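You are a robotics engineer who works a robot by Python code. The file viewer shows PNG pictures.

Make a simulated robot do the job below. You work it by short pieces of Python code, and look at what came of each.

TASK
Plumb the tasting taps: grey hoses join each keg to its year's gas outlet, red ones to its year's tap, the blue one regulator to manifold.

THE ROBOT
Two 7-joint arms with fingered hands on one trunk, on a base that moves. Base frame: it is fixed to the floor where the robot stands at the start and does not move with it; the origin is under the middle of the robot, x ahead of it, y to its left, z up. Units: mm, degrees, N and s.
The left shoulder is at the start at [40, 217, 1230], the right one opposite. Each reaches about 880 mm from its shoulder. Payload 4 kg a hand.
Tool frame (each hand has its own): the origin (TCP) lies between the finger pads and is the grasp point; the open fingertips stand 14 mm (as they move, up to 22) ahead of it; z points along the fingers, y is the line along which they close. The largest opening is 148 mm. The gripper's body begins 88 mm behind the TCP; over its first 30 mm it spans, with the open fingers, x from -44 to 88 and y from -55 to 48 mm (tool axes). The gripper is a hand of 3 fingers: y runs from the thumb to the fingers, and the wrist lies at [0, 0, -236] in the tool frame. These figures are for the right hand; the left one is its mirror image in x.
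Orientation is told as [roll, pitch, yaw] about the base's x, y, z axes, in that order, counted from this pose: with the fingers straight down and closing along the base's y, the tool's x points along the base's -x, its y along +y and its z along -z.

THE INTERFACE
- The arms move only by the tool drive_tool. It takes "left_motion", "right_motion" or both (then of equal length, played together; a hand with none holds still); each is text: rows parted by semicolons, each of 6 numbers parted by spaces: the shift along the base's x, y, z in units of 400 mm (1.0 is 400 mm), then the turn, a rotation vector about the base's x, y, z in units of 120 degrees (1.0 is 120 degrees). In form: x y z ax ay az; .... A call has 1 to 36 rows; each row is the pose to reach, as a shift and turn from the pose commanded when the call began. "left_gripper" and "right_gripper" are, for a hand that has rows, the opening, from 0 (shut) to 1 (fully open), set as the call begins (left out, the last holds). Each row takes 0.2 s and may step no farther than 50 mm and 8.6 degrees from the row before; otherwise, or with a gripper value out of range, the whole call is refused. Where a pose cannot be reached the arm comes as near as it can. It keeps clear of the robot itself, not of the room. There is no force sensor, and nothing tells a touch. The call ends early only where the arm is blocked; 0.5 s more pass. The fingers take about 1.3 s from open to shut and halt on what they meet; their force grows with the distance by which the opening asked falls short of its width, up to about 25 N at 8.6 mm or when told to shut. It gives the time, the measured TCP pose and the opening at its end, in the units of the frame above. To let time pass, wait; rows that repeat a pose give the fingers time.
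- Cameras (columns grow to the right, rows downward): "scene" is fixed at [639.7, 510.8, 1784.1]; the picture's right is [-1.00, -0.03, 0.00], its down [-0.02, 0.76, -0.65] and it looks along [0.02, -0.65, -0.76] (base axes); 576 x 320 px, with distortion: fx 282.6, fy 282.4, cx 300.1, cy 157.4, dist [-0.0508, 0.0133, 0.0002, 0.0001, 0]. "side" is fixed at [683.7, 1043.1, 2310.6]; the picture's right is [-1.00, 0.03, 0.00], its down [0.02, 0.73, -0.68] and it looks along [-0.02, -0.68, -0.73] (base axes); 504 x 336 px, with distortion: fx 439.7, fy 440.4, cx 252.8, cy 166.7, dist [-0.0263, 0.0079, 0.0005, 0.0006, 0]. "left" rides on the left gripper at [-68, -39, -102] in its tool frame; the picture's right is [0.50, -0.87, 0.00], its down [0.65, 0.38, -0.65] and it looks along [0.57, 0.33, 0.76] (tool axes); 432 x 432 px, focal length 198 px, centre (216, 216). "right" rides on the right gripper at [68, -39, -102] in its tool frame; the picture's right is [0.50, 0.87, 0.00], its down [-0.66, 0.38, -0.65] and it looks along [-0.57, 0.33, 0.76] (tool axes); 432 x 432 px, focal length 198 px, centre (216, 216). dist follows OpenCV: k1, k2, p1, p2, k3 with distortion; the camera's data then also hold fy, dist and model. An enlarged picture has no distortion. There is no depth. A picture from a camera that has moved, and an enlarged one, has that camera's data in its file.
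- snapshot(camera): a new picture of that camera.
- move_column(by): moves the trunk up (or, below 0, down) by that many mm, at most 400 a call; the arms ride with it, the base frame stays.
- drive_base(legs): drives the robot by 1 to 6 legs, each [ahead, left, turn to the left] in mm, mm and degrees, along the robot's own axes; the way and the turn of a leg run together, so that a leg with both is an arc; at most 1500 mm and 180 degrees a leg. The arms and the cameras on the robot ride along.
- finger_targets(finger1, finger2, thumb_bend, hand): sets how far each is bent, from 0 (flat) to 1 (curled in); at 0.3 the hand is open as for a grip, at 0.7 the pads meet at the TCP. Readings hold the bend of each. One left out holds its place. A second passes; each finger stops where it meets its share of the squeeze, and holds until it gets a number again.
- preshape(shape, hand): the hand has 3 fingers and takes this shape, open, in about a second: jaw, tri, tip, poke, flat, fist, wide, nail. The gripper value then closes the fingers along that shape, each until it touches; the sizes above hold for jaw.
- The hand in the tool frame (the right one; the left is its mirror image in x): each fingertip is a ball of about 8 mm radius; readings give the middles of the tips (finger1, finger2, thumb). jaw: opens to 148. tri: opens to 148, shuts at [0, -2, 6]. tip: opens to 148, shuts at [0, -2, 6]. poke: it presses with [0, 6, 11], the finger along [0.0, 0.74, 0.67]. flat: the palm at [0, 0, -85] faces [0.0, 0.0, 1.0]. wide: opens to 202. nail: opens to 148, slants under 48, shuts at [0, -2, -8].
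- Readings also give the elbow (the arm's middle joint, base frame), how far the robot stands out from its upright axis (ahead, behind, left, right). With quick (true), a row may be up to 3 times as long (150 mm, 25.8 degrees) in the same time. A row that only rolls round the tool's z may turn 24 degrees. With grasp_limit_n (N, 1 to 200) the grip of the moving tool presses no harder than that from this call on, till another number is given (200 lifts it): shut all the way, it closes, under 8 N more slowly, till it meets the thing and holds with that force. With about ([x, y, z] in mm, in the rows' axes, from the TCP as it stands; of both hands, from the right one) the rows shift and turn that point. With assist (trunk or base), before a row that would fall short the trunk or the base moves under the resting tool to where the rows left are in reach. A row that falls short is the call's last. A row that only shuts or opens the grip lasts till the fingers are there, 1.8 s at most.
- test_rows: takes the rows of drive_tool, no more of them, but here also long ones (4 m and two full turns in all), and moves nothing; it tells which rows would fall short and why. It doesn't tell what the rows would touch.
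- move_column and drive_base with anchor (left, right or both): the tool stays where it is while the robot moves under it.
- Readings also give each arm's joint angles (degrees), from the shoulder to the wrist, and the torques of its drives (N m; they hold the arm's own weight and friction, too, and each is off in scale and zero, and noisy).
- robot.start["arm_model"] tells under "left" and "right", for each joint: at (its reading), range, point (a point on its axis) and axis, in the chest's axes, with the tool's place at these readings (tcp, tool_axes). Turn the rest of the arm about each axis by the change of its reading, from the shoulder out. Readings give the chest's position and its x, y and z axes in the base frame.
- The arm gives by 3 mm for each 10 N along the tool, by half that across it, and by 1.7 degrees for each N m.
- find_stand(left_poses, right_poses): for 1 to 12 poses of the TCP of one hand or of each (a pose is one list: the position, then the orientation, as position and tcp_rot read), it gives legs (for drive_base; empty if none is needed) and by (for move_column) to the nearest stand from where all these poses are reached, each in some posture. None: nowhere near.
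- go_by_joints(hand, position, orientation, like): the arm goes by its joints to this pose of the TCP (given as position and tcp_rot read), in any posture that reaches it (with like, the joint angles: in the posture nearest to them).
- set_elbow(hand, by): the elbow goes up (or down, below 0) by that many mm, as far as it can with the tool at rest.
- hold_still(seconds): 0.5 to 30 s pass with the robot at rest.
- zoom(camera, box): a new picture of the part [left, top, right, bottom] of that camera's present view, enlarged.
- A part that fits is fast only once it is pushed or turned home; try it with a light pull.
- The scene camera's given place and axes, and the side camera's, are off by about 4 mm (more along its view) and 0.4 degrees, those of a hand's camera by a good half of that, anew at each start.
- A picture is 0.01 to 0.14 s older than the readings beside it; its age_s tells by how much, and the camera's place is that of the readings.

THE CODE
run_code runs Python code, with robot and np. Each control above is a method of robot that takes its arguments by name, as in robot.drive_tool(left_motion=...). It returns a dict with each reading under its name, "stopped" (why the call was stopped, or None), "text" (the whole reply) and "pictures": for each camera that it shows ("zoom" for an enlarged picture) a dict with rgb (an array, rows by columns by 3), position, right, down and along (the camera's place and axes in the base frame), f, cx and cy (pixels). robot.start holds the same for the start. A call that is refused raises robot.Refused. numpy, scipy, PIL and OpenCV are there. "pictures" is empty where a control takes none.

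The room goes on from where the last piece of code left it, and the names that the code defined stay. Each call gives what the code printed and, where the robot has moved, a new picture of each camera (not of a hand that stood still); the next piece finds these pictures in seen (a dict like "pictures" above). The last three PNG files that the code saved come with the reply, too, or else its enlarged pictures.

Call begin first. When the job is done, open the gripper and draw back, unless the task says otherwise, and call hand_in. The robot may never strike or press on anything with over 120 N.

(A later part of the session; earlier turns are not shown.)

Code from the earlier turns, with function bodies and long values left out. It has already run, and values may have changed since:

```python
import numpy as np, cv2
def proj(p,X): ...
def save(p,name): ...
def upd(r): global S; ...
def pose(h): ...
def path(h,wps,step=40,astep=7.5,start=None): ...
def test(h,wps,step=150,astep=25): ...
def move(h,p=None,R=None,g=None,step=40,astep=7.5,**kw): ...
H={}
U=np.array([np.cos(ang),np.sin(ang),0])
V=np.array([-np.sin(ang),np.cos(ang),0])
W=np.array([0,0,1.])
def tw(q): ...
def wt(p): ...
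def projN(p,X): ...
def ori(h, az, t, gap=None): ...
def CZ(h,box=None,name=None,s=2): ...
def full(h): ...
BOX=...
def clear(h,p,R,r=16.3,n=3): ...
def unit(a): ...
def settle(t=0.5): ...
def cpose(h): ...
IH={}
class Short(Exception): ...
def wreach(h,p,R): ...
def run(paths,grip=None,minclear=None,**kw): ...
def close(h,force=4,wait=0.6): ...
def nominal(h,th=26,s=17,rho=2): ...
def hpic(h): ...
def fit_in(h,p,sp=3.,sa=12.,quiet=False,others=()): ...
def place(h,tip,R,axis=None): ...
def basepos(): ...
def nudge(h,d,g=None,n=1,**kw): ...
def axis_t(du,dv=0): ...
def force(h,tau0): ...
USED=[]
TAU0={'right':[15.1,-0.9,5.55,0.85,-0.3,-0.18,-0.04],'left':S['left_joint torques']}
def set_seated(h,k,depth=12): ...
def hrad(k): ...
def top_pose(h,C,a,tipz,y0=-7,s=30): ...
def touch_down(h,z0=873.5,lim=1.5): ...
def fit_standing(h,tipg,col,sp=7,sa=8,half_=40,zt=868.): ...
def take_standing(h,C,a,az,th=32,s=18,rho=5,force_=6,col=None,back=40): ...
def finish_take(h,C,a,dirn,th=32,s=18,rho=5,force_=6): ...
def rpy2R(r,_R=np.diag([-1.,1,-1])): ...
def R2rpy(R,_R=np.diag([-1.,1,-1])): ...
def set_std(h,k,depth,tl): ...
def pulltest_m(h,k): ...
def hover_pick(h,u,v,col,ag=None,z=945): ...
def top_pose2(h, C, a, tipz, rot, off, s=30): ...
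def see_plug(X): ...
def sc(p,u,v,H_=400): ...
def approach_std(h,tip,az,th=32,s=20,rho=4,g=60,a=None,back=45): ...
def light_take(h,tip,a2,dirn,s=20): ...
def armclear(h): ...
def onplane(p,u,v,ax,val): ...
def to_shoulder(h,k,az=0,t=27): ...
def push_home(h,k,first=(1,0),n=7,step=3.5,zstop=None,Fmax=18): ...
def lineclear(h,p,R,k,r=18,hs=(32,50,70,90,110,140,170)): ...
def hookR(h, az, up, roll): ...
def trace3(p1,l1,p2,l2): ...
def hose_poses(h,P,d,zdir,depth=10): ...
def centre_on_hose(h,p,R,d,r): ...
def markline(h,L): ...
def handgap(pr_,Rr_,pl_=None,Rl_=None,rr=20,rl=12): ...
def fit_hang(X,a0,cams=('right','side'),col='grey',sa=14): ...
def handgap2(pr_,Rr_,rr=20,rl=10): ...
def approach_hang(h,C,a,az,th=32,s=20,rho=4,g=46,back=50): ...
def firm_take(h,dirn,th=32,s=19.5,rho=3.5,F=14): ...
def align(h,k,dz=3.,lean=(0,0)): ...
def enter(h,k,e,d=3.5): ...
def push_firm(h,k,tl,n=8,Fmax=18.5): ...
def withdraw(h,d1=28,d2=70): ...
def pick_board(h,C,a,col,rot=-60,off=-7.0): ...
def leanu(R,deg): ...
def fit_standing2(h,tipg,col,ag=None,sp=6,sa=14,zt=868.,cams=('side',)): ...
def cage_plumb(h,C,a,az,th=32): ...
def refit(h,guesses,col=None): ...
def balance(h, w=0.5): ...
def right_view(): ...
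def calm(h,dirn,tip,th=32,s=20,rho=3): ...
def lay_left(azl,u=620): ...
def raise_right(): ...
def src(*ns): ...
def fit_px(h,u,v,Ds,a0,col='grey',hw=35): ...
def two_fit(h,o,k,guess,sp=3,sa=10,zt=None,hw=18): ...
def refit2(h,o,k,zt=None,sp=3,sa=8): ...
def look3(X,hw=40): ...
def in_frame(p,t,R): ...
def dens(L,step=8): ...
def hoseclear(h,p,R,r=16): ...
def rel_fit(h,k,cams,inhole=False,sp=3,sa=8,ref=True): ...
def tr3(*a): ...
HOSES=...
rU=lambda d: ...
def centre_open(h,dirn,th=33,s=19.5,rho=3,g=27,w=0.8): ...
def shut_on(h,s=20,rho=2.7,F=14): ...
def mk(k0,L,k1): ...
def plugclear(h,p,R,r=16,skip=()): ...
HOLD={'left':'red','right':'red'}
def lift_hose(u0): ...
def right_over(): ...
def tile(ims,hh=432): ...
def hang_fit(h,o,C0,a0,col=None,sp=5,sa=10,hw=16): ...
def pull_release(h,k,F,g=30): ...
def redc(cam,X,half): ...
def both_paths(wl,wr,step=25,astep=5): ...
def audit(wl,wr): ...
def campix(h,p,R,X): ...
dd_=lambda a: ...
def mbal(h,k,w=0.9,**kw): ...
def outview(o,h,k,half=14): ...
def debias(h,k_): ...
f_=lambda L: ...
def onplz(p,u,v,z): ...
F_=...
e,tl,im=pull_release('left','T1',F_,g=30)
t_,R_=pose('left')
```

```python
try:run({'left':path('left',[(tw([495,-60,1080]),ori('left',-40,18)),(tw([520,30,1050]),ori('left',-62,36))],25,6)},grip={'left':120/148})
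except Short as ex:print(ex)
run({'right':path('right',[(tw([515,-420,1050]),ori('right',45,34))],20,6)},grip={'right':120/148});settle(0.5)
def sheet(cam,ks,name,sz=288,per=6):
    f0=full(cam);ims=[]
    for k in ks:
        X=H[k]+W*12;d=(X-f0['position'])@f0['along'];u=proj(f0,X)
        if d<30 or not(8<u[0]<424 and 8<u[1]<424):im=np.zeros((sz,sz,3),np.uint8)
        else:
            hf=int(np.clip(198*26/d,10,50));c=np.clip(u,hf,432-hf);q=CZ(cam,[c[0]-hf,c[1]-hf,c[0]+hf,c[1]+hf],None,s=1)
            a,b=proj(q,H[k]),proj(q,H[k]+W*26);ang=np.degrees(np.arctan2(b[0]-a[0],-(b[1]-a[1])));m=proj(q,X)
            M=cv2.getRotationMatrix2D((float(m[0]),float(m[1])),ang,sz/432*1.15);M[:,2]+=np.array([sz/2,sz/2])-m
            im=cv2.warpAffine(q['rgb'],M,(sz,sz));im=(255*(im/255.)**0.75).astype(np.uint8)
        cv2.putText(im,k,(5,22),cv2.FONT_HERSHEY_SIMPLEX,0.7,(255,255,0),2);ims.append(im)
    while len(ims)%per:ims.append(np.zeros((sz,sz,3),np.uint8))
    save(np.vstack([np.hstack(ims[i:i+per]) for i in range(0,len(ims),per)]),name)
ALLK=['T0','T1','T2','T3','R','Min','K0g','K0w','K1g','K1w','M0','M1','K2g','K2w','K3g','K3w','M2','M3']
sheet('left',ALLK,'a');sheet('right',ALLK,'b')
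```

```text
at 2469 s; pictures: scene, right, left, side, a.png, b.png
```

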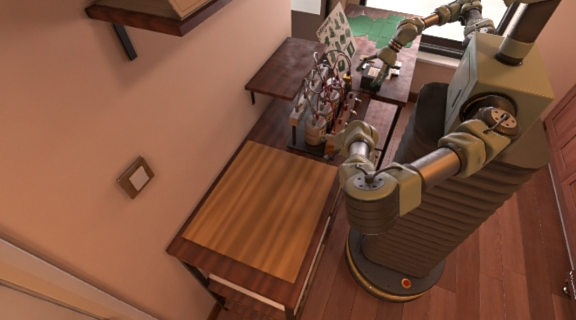

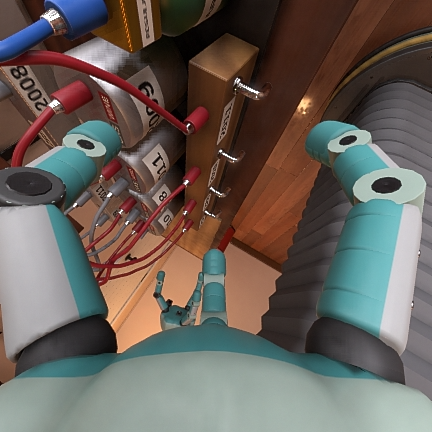

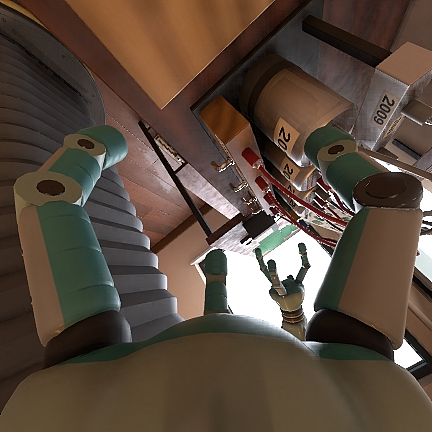

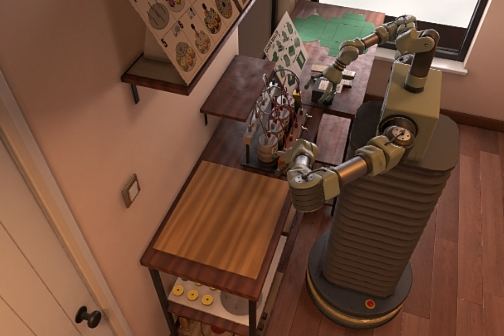

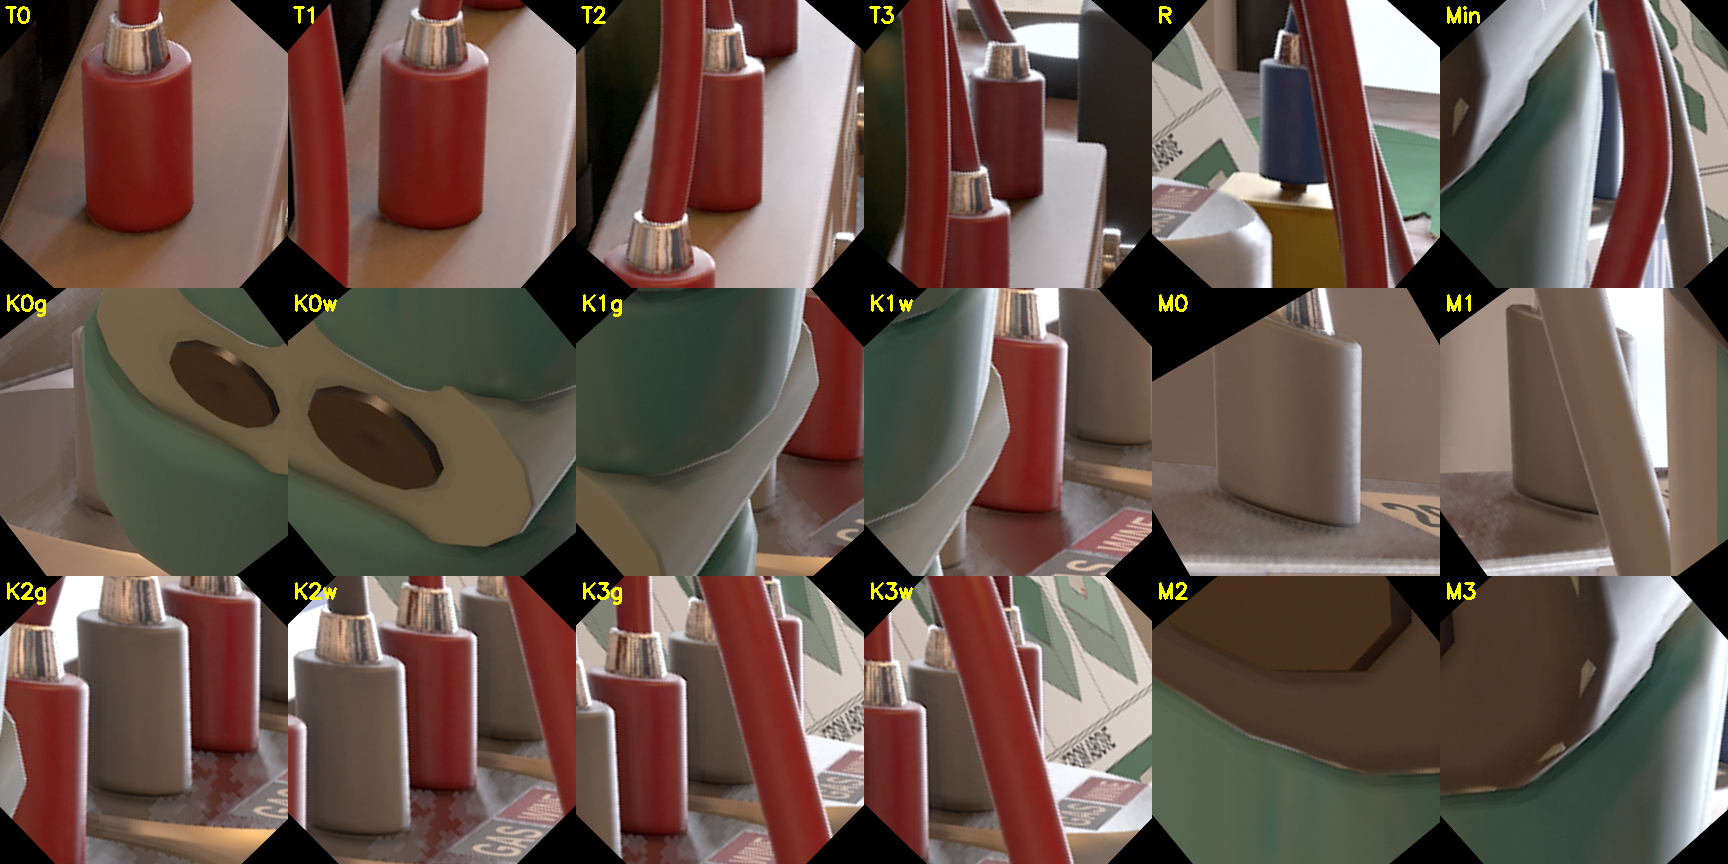

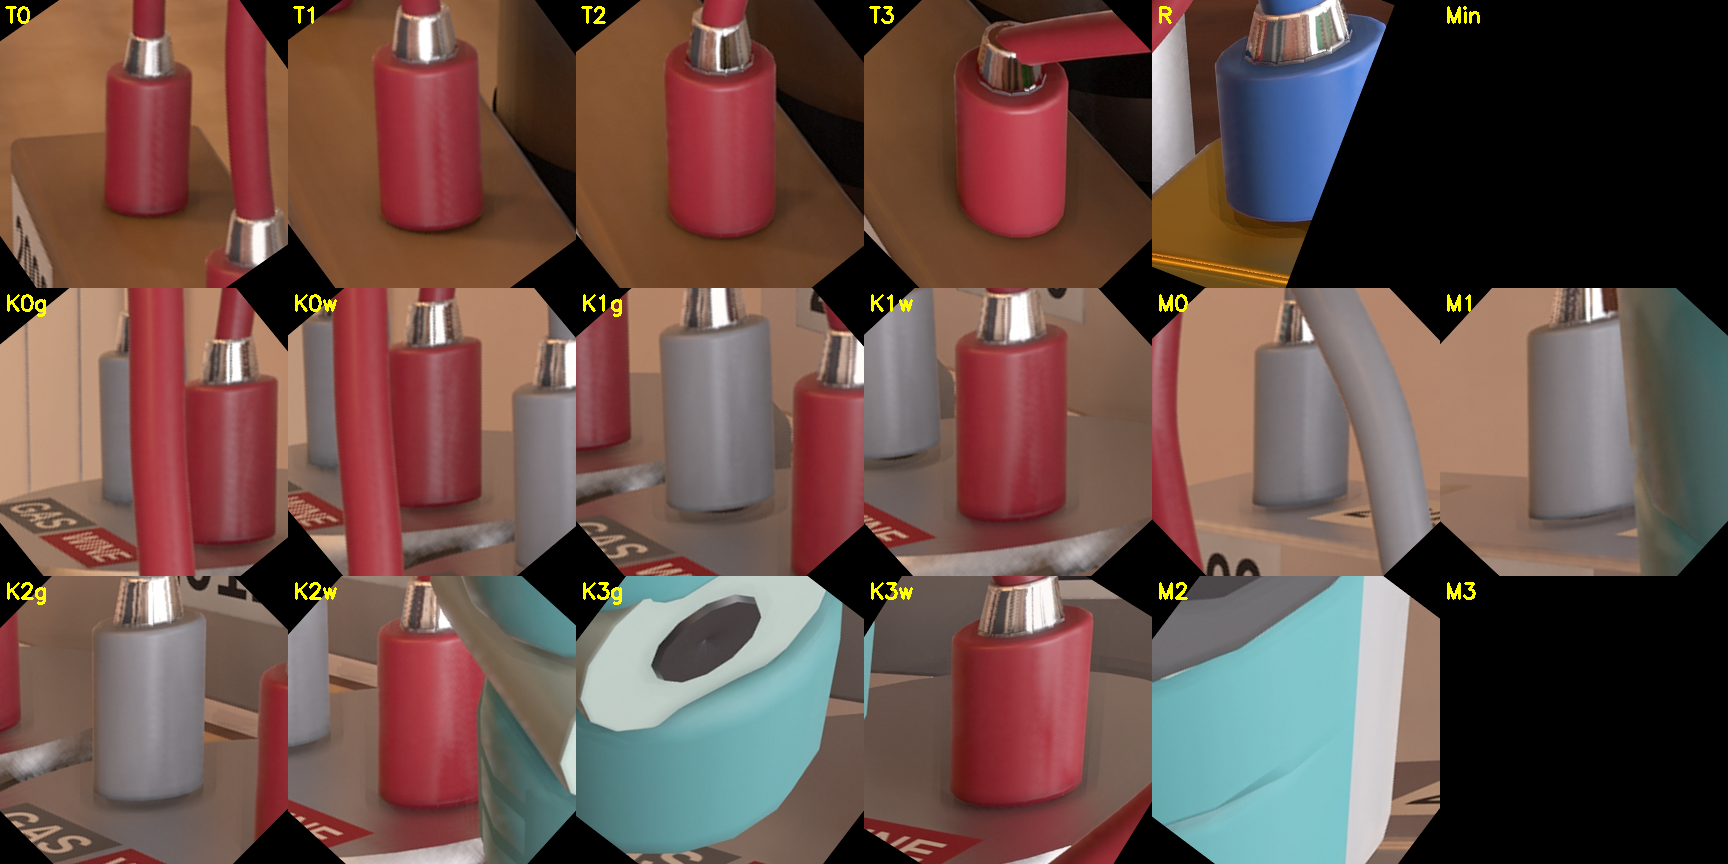

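```python
r_=upd(robot.drive_base(legs=[[-70,0,0]]));print(r_['stopped'],basepos())
for pos_,az_,tt_ in [((490,-400,1005),20,55),((490,-400,1020),30,55),((490,-330,1030),20,55),((490,-180,1030),10,55),((490,-180,1030),25,60)]:
    p_,R_=tw(pos_),ori('right',az_,tt_)
    print(pos_,az_,tt_,campix('right',p_,R_,H['R'])[1].round(),round(wreach('right',p_,R_)),clear('right',p_,R_,r=66,n=1),min(hoseclear('right',p_,R_,66).values()),{k:campix('right',p_,R_,H[k])[0].round().astype(int).tolist() for k in ('R','Min','M3','M2','M1','M0','K3g','K1g','K0g')})
```

```text
None (array([  57.48751851, -103.55068911]), -20.0)
(490, -400, 1005) 20 55 [ 413. -500. 1031.] 316 [('taps', 53.7)] 49 {'R': [78, 66], 'Min': [40, 88], 'M3': [90, 138], 'M2': [133, 182], 'M1': [161, 210], 'M0': [180, 230], 'K3g': [136, 158], 'K1g': [194, 227], 'K0g': [209, 245]}
(490, -400, 1020) 30 55 [ 432. -512. 1046.] 333 [('taps', 56.2)] 43 {'R': [72, 16], 'Min': [8, 33], 'M3': [71, 102], 'M2': [119, 154], 'M1': [147, 186], 'M0': [166, 206], 'K3g': [128, 129], 'K1g': [183, 204], 'K0g': [196, 222]}
(490, -330, 1030) 20 55 [ 413. -430. 1056.] 276 [('taps', 63.1)] 70 {'R': [-4, -122], 'Min': [-19, -13], 'M3': [57, 74], 'M2': [116, 141], 'M1': [151, 182], 'M0': [174, 208], 'K3g': [111, 90], 'K1g': [189, 199], 'K0g': [207, 224]}
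(490, -180, 1030) 10 55 [ 397. -265. 1056.] 280 [('taps', 64.3)] 62 {'R': [-1147, -1751], 'Min': [-245, -265], 'M3': [-73, -71], 'M2': [46, 62], 'M1': [110, 135], 'M0': [151, 181], 'K3g': [-45, -114], 'K1g': [151, 145], 'K0g': [188, 194]}
(490, -180, 1030) 25 60 [ 421. -287. 1047.] 279 [('taps', 56.8)] 59 {'R': [775, 1156], 'Min': [-2194, -2690], 'M3': [-325, -417], 'M2': [-16, -42], 'M1': [84, 80], 'M0': [133, 140], 'K3g': [-268, -502], 'K1g': [137, 104], 'K0g': [175, 162]}
at 2471 s; pictures: scene, right, left, side
```

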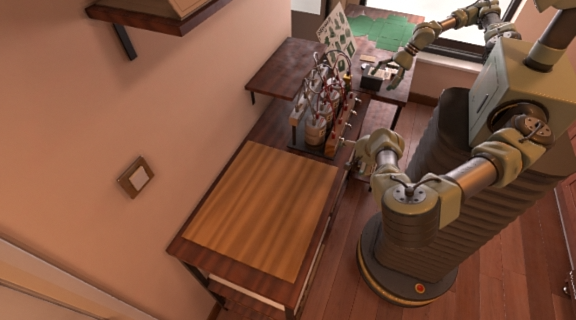

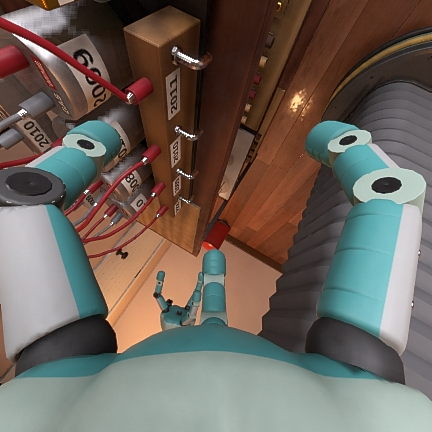

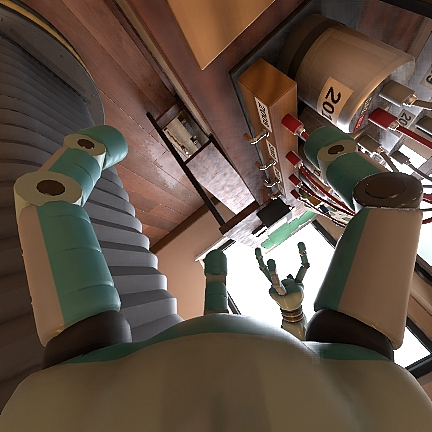

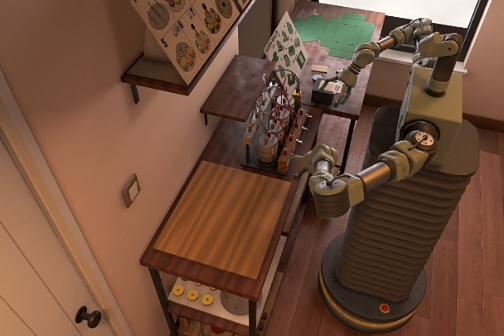

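```python
p_,R_=tw([490,-410,1012]),ori('right',16,55);print(round(wreach('right',p_,R_)),test('right',[(p_,R_)])[:200])
try:move('right',p_,R_,step=20,astep=6)
except Short as ex:print(ex)
settle(0.5);sheet('right',ALLK,'b');sheet('left',ALLK,'a')
```

```text
308 every row is in reach
right fingertips at the last pose, as now bent (base frame): [[284.0, -549.0, 952.0], [346.0, -495.0, 1036.0], [337.0, -612.0, 1036.0]]
at 2476 s; pictures: scene, right, side, b.png, a.png
```

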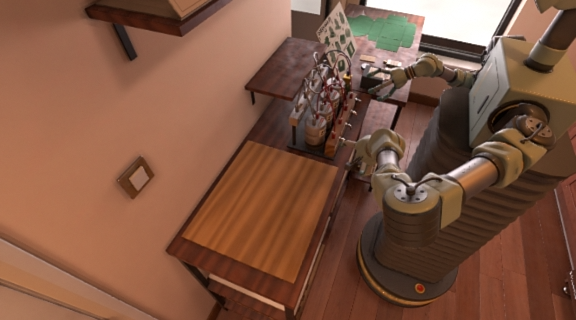

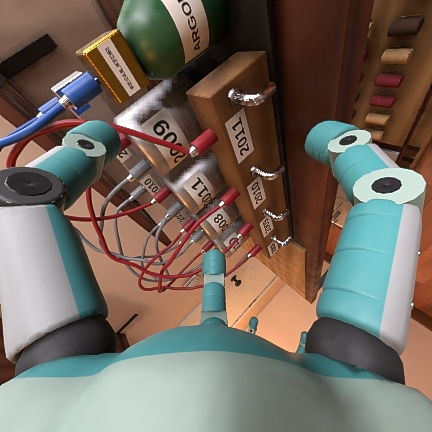

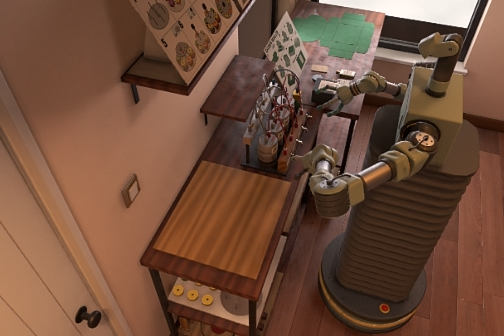

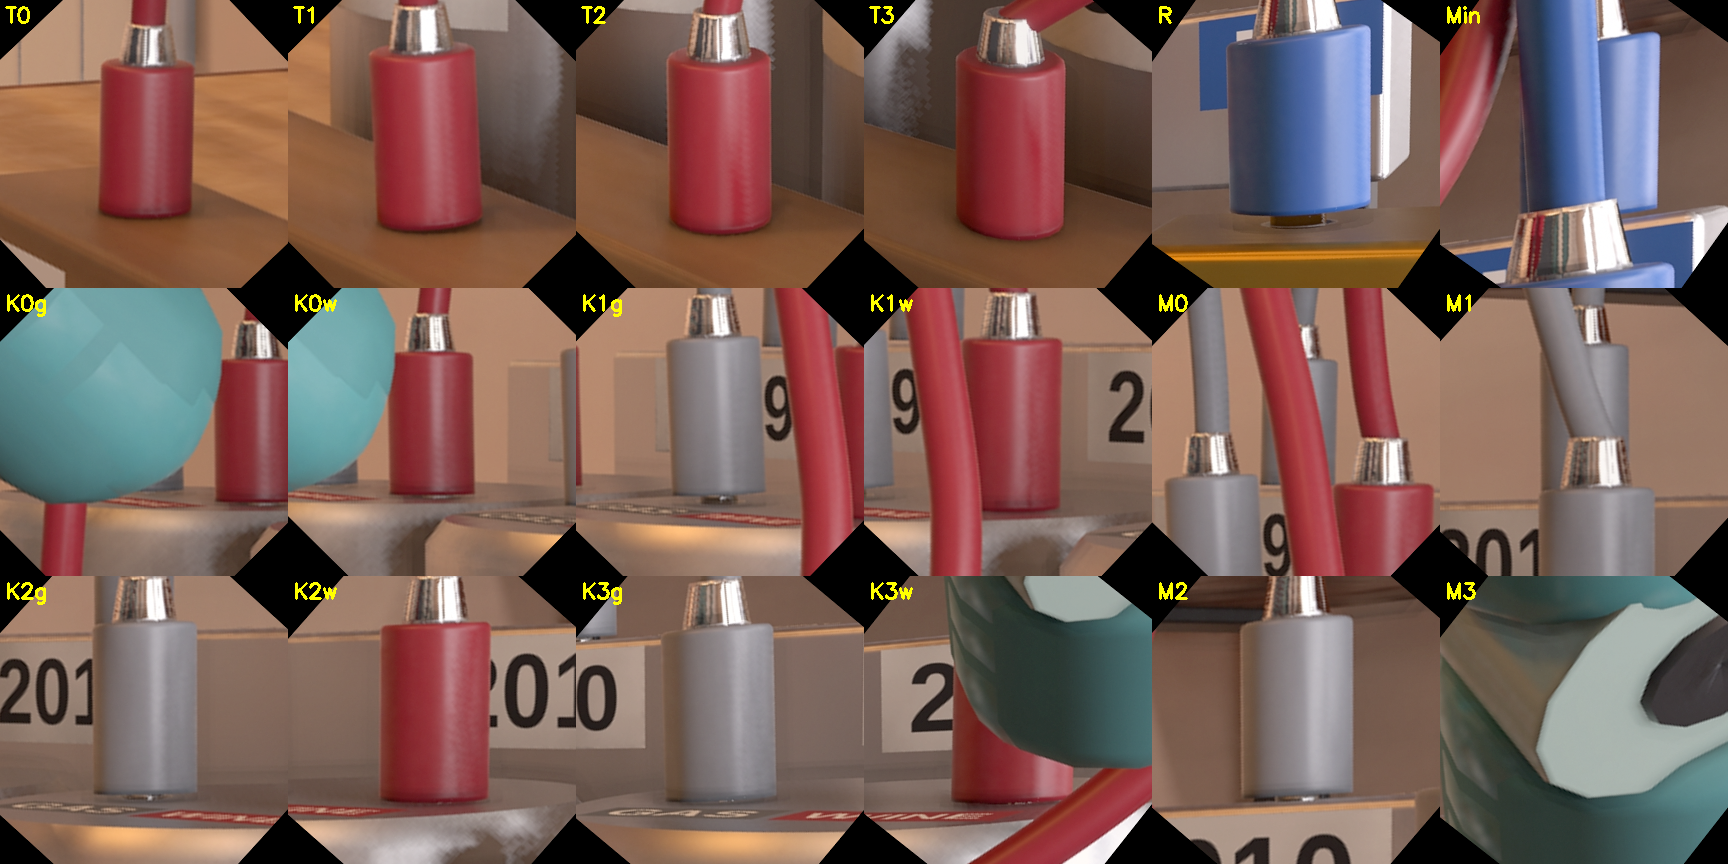

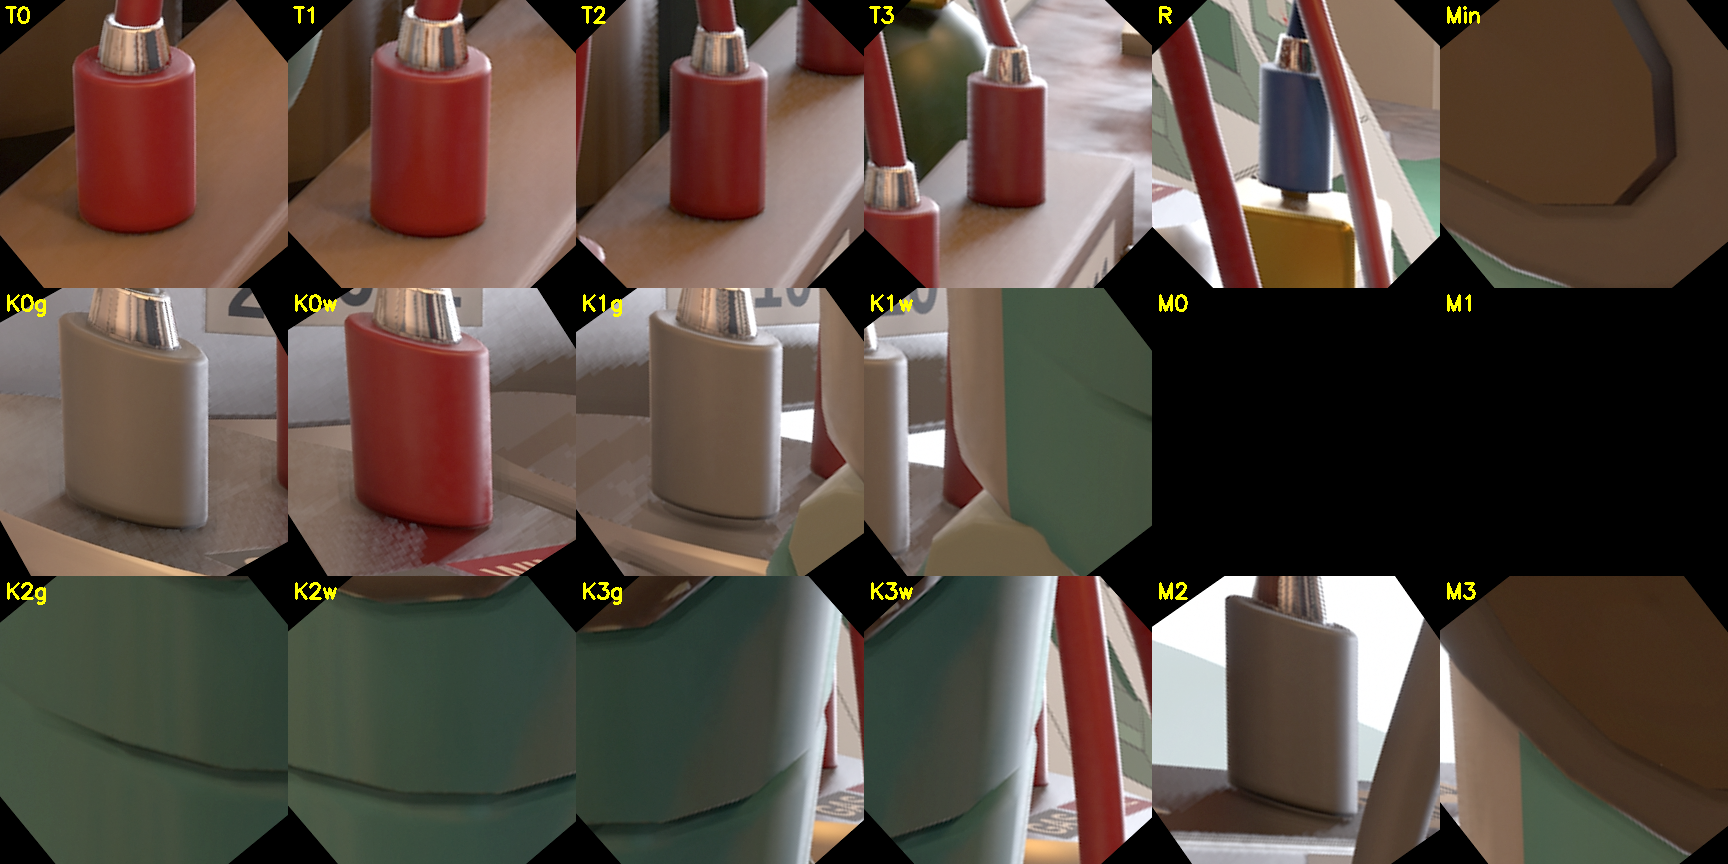

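```python
def foot(cam,k,sz=432,span=13):
    f0=full(cam);X=H[k]+W*3;d=(X-f0['position'])@f0['along'];u=proj(f0,X)
    if d<30 or not(8<u[0]<424 and 8<u[1]<424):return np.zeros((sz//2,sz,3),np.uint8)
    hf=int(np.clip(198*span*1.5/d,7,50));c=np.clip(u,hf,432-hf);q=CZ(cam,[c[0]-hf,c[1]-hf,c[0]+hf,c[1]+hf],None,s=1)
    # rectify onto the vertical plane through the plug axis, facing the camera
    n=q['position']-H[k];el=np.degrees(np.arctan2(n[2],np.hypot(n[0],n[1])));n[2]=0;n=unit(n);r=np.cross(W,n)
    xs=(np.arange(sz)-sz/2)*2*span/sz;zs=(sz/2*0.7-np.arange(sz//2))*2*span/sz
    P=H[k]+xs[None,:,None]*r+zs[:,None,None]*W;uv=projN(q,P.reshape(-1,3)).reshape(sz//2,sz,2).astype(np.float32)
    im=cv2.remap(q['rgb'],uv[...,0],uv[...,1],cv2.INTER_CUBIC);im=(255*(im/255.)**0.7).astype(np.uint8)
    for z in range(-2,7):y=int(sz/2*0.7-z*sz/(2*span));cv2.line(im,(0,y),(14 if z else 30,y),(255,255,0),1)
    cv2.putText(im,'%s el%.0f'%(k,el),(36,20),cv2.FONT_HERSHEY_SIMPLEX,0.6,(255,255,0),2);return im
def feet(cam,ks,per=4):
    ims=[foot(cam,k) for k in ks]
    while len(ims)%per:ims.append(np.zeros_like(ims[0]))
    return np.vstack([np.hstack(ims[i:i+per]) for i in range(0,len(ims),per)])
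KS=['R','K1g','K2g','M2','K0w','K1w','K2w','K3g'];i1=feet('right',KS);settle(30);settle(30);i2=feet('right',KS);save(np.vstack([i1,i2]),'a')
```

```text
at 2536 s; pictures: scene, side, a.png
```

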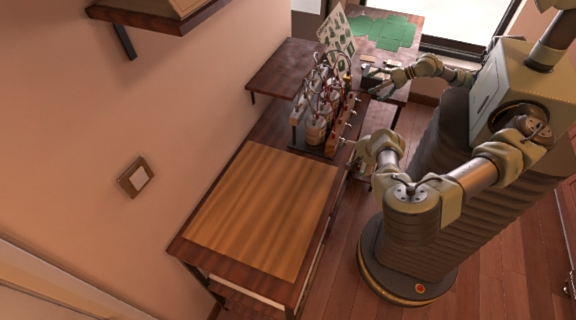

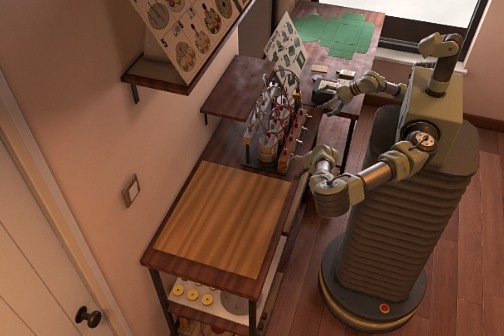

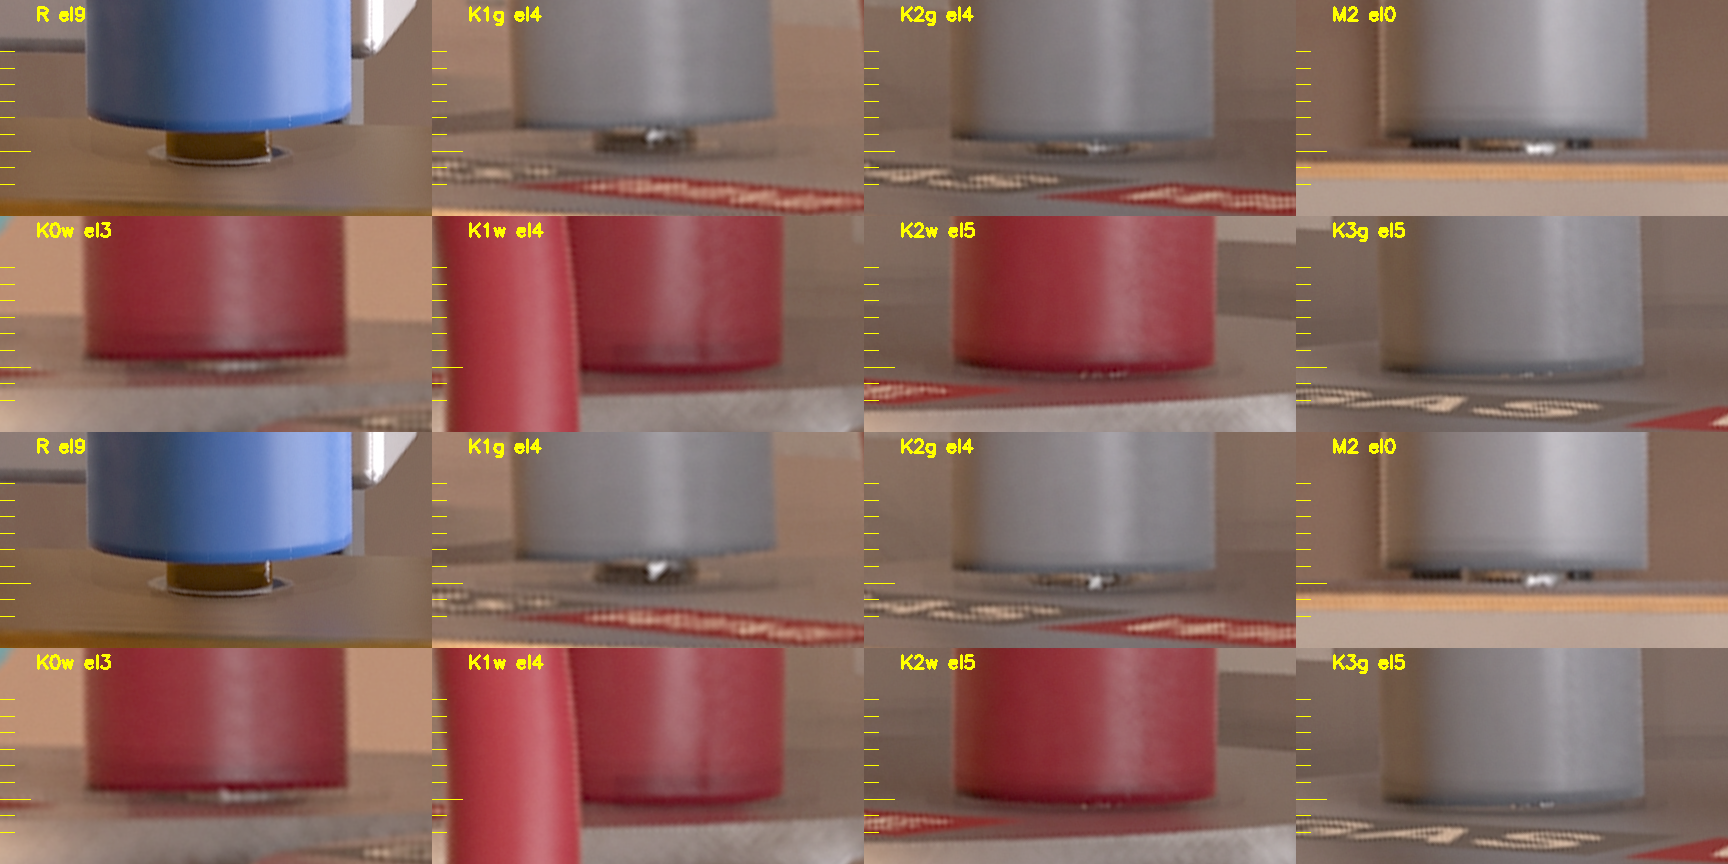

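```python
r_=upd(robot.drive_base(legs=[[0,0,0.01]])) if False else None
run({'right':path('right',[(tw([480,-420,1090]),ori('right',35,40)),(tw([505,-470,1190]),ori('right',48,46))],25,6)});settle(0.5)
pA=CZ('right',[20,0,300,280],'a',s=2)
run({'right':path('right',[(tw([520,-440,1290]),ori('right',30,30)),(tw([575,-370,1310]),ori('right',15,14))],30,7)});settle(0.5)
pB=CZ('right',[80,0,360,280],'b',s=2);print(BOX)
```

```text
{'table': ([498, -550, 825], [974, 530, 860]), 'board': ([524, -23, 856], [930, 470, 866]), 'tap': ([560, -428, 860], [599, -63, 945]), 'taps': ([520, -425, 895], [560, -115, 935]), 'man': ([723, -469, 1003], [759, -61, 1035]), 'reg': ([607, -487, 970], [643, -450, 1002]), 'bottle': ([597, -497, 860], [653, -440, 972]), 'shelf': ([756, -570, 1083], [975, -100, 1096]), 'wall': ([972, -2000, 0], [1100, 2000, 2500]), 'card': ([670, -800, 860], [950, -570, 1130]), 'table2': ([318, -1500, 800], [974, -555, 860]), 'box2': ([450, -760, 860], [600, -600, 960]), 'upshelf': ([755, -700, 1548], [975, 362, 1950]), 'bracket': ([930, 280, 1440], [975, 345, 1550])}
at 2543 s; pictures: scene, right, side, a.png, b.png
```

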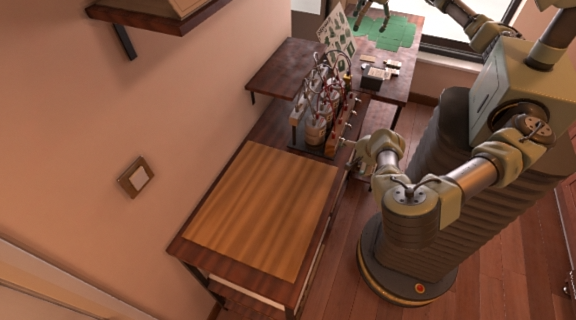

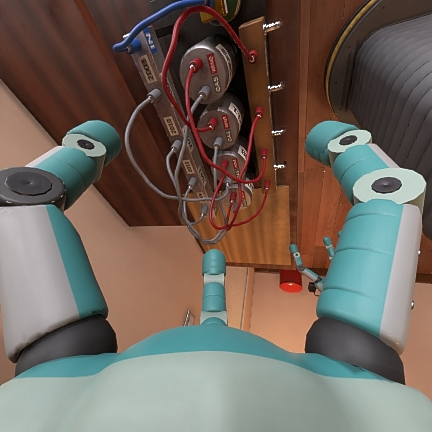

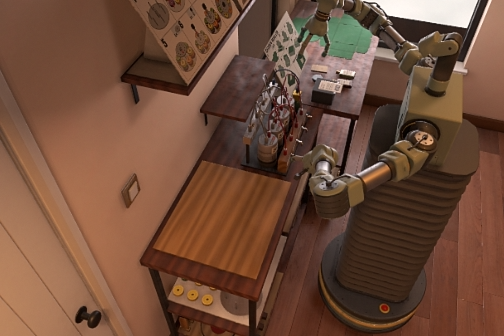

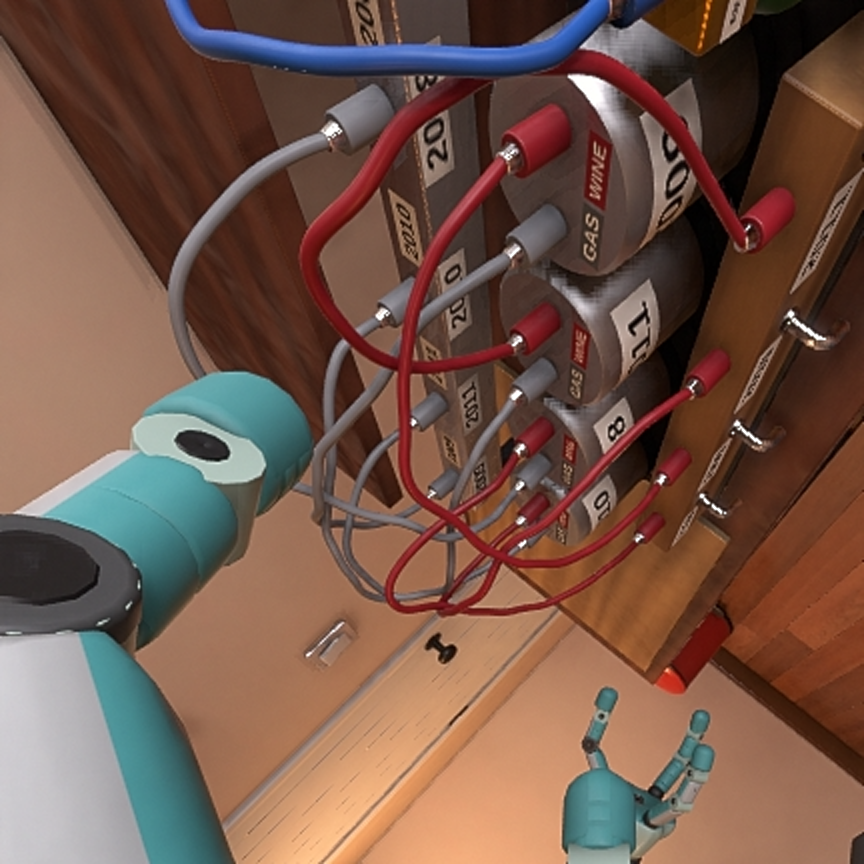

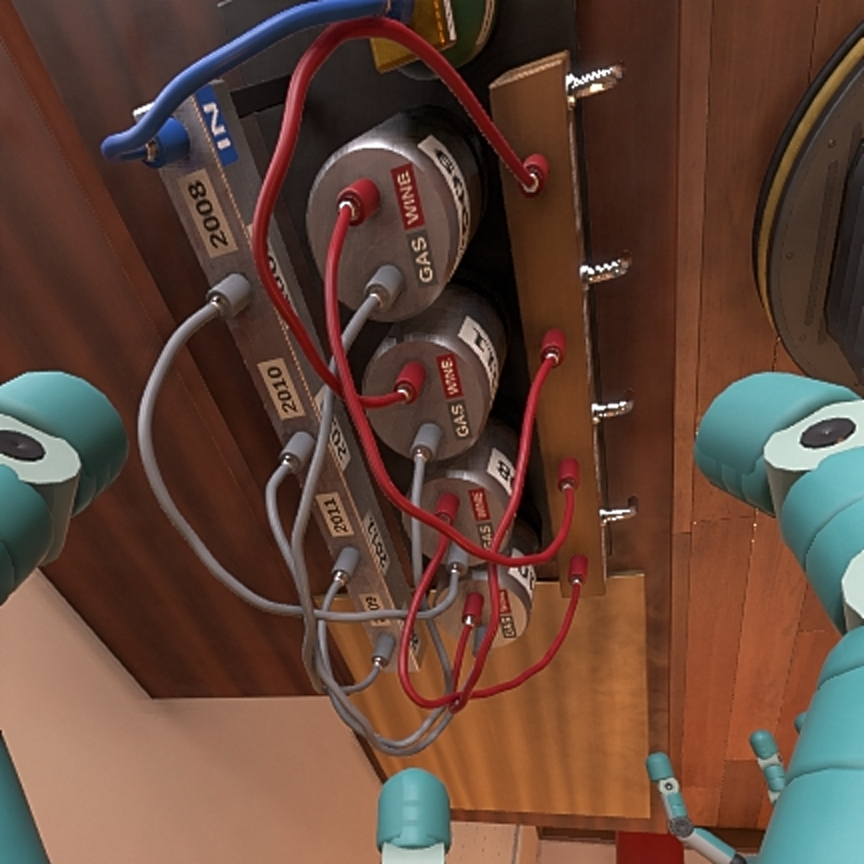

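```python
LRD=tr3(pA,[(480,190),(440,245),(415,310),(403,400),(408,480),(440,515),(490,550),(540,565),(590,548),(635,515)],pB,[(345,212),(332,260),(335,330),(352,410),(385,490),(430,522),(480,552),(520,562),(555,545),(568,490)])
LRC=tr3(pA,[(470,358),(410,368),(360,345),(320,300),(308,250),(340,205),(380,165),(420,105),(500,75),(580,62),(640,92),(690,150)],pB,[(402,395),(365,403),(335,390),(295,335),(262,265),(262,215),(285,150),(297,90),(335,35),(375,25),(425,52),(480,115),(530,180)])
LRA=tr3(pA,[(660,415),(620,450),(580,495),(530,525),(497,570),(470,595),(445,610),(460,585),(490,555)],pB,[(550,360),(530,410),(522,490),(497,555),(493,620),(478,675),(455,708),(457,665),(468,625)])
LRB=tr3(pA,[(495,478),(455,510),(415,555),(392,590),(410,610),(460,608),(520,610),(570,595),(610,560)],pB,[(445,520),(435,560),(412,610),(403,665),(420,700),(460,700),(510,685),(555,650),(575,585)])
LBl=tr3(pA,[(180,25),(215,45),(300,57),(400,58),(510,57),(570,40)],pB,[(150,152),(110,148),(140,130),(180,85),(250,42),(310,14),(385,5)])
```

```text
[ 657. -408. 1062.] 0.2 0 | [ 645. -412. 1097.] 0.1 0 | [ 667. -369. 1097.] 0.0 40 | [ 663. -334. 1118.] 0.2 62 | [ 651. -302. 1136.] 0.3 81 | [ 636. -280. 1133.] 0.1 99 | [ 615. -247. 1119.] 0.3 121 | [ 593. -225. 1098.] 0.1 146 | [ 582. -208. 1059.] 0.5 162 | [ 573. -220. 1024.] 2.3 179 | 
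[ 666. -323. 1070.] 0.2 11 | [ 668. -342. 1106.] 0.0 32 | [ 670. -369. 1126.] 0.2 52 | [ 670. -397. 1136.] 0.2 71 | [ 664. -421. 1136.] 0.0 96 | [ 675. -418. 1113.] 0.5 96 | [ 658. -438. 1106.] 0.7 120 | [ 670. -436. 1076.] 1.0 120 | [ 630. -463. 1078.] 0.1 167 | [ 622. -459. 1050.] 0.0 185 | [ 612. -449. 1030.] 0.0 201 | [ 601. -426. 1007.] 0.2 217 | 
[ 581. -298. 1008.] 0.0 4 | [ 581. -305. 1048.] 0.1 10 | [ 574. -323. 1093.] 0.9 10 | [ 577. -326. 1124.] 1.3 20 | [ 575. -326. 1151.] 0.0 27 | [ 572. -336. 1171.] 0.2 27 | [ 594. -283. 1172.] 0.8 60 | [ 666. -108. 1112.] 0.1 123 | [ 693.  -37. 1051.] 0.1 123 | 
[ 646. -246. 1079.] 0.4 0 | [ 668. -207. 1099.] 0.0 32 | [ 644. -249. 1151.] 0.2 32 | [ 664. -192. 1166.] 0.1 69 | [ 653. -173. 1165.] 0.2 88 | [ 640. -141. 1134.] 0.2 106 | [ 608. -129. 1102.] 0.0 128 | [ 581. -154. 1075.] 0.0 150 | [ 589.  -98. 1005.] 0.0 152 | 
[ 713. -454. 1124.] 0.0 11 | [ 689. -462. 1128.] 0.1 51 | [ 663. -467. 1119.] 0.2 73 | [ 643. -469. 1102.] 0.1 93 | [ 627. -468. 1076.] 0.1 111 | [ 622. -467. 1056.] 0.2 118 |
at 2543 s; pictures: none, as the robot has not moved
```

```python
f_=lambda L:[tw(x) for x in L]
HOSES['RD']=mk('K3w',f_([(659,-402,1065),(665,-372,1097),(663,-334,1118),(651,-302,1136),(636,-280,1133),(615,-247,1119),(593,-225,1098),(582,-208,1059),(580,-200,1015)]),'T1')
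HOSES['RC']=dens([H['K2w'],H['K2w']+W*38]+f_([(666,-323,1070),(668,-342,1106),(670,-369,1126),(670,-397,1136),(664,-421,1134),(650,-445,1112),(630,-461,1078),(622,-459,1050),(612,-449,1030),(601,-426,1007)])+[H['T3']+W*34,H['T3']])
HOSES['RA']=mk('T2',f_([(582,-285,1030),(590,-255,1075),(600,-225,1100),(612,-190,1125),(625,-160,1140),(640,-135,1140),(655,-122,1115),(660,-122,1080)]),'K0w')
HOSES['RB']=mk('K1w',f_([(662,-215,1080),(666,-208,1125),(664,-192,1166),(653,-173,1165),(638,-145,1136),(608,-129,1102),(590,-115,1060),(583,-104,1010)]),'T0')
HOSES['B']=mk('R',f_([(622,-467,1056),(627,-468,1076),(643,-469,1102),(663,-467,1119),(689,-462,1128),(713,-456,1124),(735,-456,1092)]),'Min')
def scan(h_,k_,ths,azs,s_=19):
  sv_=IH[h_]
  for th_ in ths:
    IH[h_]=nominal(h_,th_,s_,2)
    for az_ in azs:
        p_,R_=place(h_,H[k_]-W*12,ori(h_,az_,th_),axis_t(0));hc=hoseclear(h_,p_,R_,20)
        print(h_,k_,th_,az_,clear(h_,p_,R_,r=20,n=2),plugclear(h_,p_,R_,20,skip=[k_]),{k:v for k,v in hc.items() if v<8},round(wreach(h_,p_,R_)))
  IH[h_]=sv_
scan('right','R',(25,33),(-20,0,20,40,60,80));scan('left','K1g',(25,35),(-45,-30,0,15,30,45))
```

```text
right R 25 -20 [('reg', 1.3), ('keg3', 25.0)] ('K3w', 22.2) {} 452
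right R 25 0 [('reg', 1.5), ('keg3', 24.4)] ('K3w', 27.8) {'RC': 6} 457
right R 25 20 [('reg', 1.3), ('keg3', 25.9)] ('K3w', 34.9) {'RC': 0} 475
right R 25 40 [('reg', 1.3), ('keg3', 29.5)] ('K3w', 44.1) {'RC': -7} 504
right R 25 60 [('reg', 1.3), ('card', 6.9)] ('K3w', 51.0) {'RC': -9} 539
right R 25 80 [('card', -17.4), ('reg', 1.4)] ('K3w', 44.3) {'RC': -1} 574
right R 33 -20 [('reg', -1.4), ('keg3', 25.5)] ('K3w', 24.0) {'B': 7} 427
right R 33 0 [('reg', -1.4), ('keg3', 25.1)] ('K3w', 30.0) {'B': 7, 'RC': 4} 433
right R 33 20 [('reg', -1.4), ('keg3', 26.6)] ('K3w', 37.9) {'B': 7, 'RC': -2} 458
right R 33 40 [('reg', -1.4), ('bottle', 28.6)] ('K3w', 45.4) {'B': 7, 'RC': -8} 496
right R 33 60 [('reg', -1.4), ('card', 12.4)] ('K3w', 51.5) {'B': 7, 'RC': -7} 541
right R 33 80 [('card', -28.2), ('reg', -1.4)] ('K3w', 45.5) {'B': 7, 'RC': 0} 586
left K1g 25 -45 [('keg1', 1.2), ('keg0', 11.8)] ('K1w', 5.8) {'RB': -24, 'M1K2': -10, 'RA': -28} 541
left K1g 25 -30 [('keg1', 1.2), ('keg0', 17.3)] ('K1w', 0.4) {'RB': -17, 'M3K1': 5, 'M1K2': -1, 'RA': -26} 535
left K1g 25 0 [('keg1', 1.2), ('keg0', 18.5)] ('K1w', -2.0) {'RB': -11, 'M3K1': 7, 'M1K2': 7, 'RA': -24} 549
left K1g 25 15 [('keg1', 1.2), ('keg0', 17.6)] ('K1w', 4.3) {'RB': -8, 'M3K1': 4, 'M1K2': -3, 'RA': -22, 'RD': 4} 567
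left K1g 25 30 [('keg1', 1.2), ('keg0', 17.6)] ('K1w', 11.9) {'RB': -9, 'M3K1': 0, 'M1K2': -10, 'RA': -19, 'RD': -4} 589
left K1g 25 45 [('keg1', 1.2), ('keg0', 18.5)] ('K1w', 11.2) {'RB': -5, 'M3K1': -6, 'M1K2': -3, 'RA': -16, 'RD': -15} 615
left K1g 35 -45 [('keg1', -2.1), ('keg0', 7.4)] ('K1w', 7.7) {'RB': -18, 'M3K1': 7, 'M1K2': -2, 'RA': -15} 511
left K1g 35 -30 [('keg1', -2.1), ('keg0', 15.1)] ('K1w', 3.6) {'RB': -13, 'M3K1': 7, 'RA': -8} 503
left K1g 35 0 [('keg1', -2.1), ('keg0', 19.5)] ('K1w', -2.9) {'RB': -8, 'M3K1': 7, 'RA': -13} 523
left K1g 35 15 [('keg1', -2.1), ('keg0', 18.7)] ('K1w', 1.4) {'RB': -8, 'M3K1': 7, 'M1K2': 7, 'RA': -18, 'RD': -2} 548
left K1g 35 30 [('keg1', -2.1), ('keg0', 18.8)] ('K1w', 8.3) {'RB': -7, 'M3K1': 7, 'M1K2': -2, 'RA': -18, 'RD': -12} 579
left K1g 35 45 [('keg1', -2.1), ('keg0', 19.8)] ('K1w', 11.1) {'RB': -2, 'M3K1': 7, 'M1K2': -9, 'RA': -14, 'RD': -21} 615
at 2543 s; pictures: none, as the robot has not moved
```

```python
HOLD['right']='blue';IH['right']=nominal('right',22,19,1.5)
pg,Rg=place('right',H['R']+W*2.3-W*12,ori('right',-10,22),axis_t(0))
wps=[(tw([500,-430,1250]),ori('right',0,18)),(pg-120*dd_(-5)+W*50,Rg),(pg-70*dd_(-5)+W*22,Rg),(pg+W*20,Rg)]
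pp=path('right',wps,12,6)
print(min((clear('right',p,R,r=38,n=1)[0] for p,R in pp),key=lambda x:x[1]),min((plugclear('right',p,R,38,skip=['R']) for p,R in pp),key=lambda x:x[1]),{k:min(hoseclear('right',p,R,38)[k] for p,R in pp) for k in ('RC','B','RD')},round(min(wreach('right',p,R) for p,R in pp)))
run({'right':path('right',wps[:3],25,6)},grip={'right':58/148});settle(0.5)
```

```text
('reg', 23.6) ('K3w', 21.5) {'RC': 9, 'B': 19, 'RD': 20} 340
at 2548 s; pictures: scene, right, side
```

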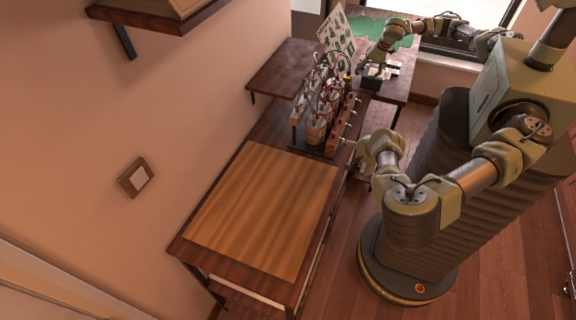

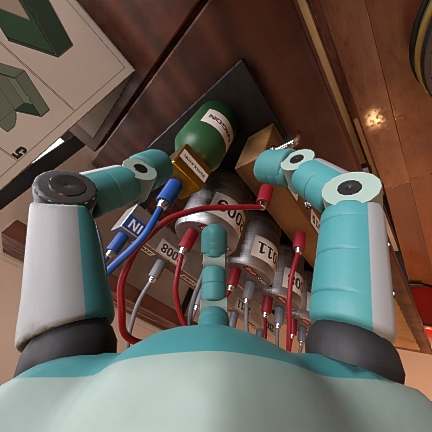

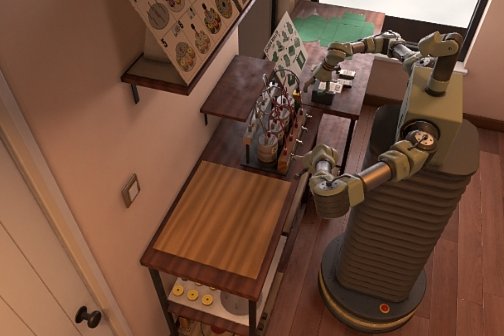

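```python
run({'right':path('right',wps[3:],8,6)});settle(0.5)
t_,R_=cpose('right');IH['right']=(R_.T@(H['R']+W*2.3-t_),R_.T@-W);im=fit_in('right',hpic('right'),3,8);save(im,'a')
```

```text
(52.4, [53]) right theta 20.9 side 0.3 s [24.7 44.3 44.2] d [36.5 37.2 34.6] rho 1.7 lat 1.6 tip [14.8  6.4 52.6]
at 2550 s; pictures: scene, right, side, a.png
```

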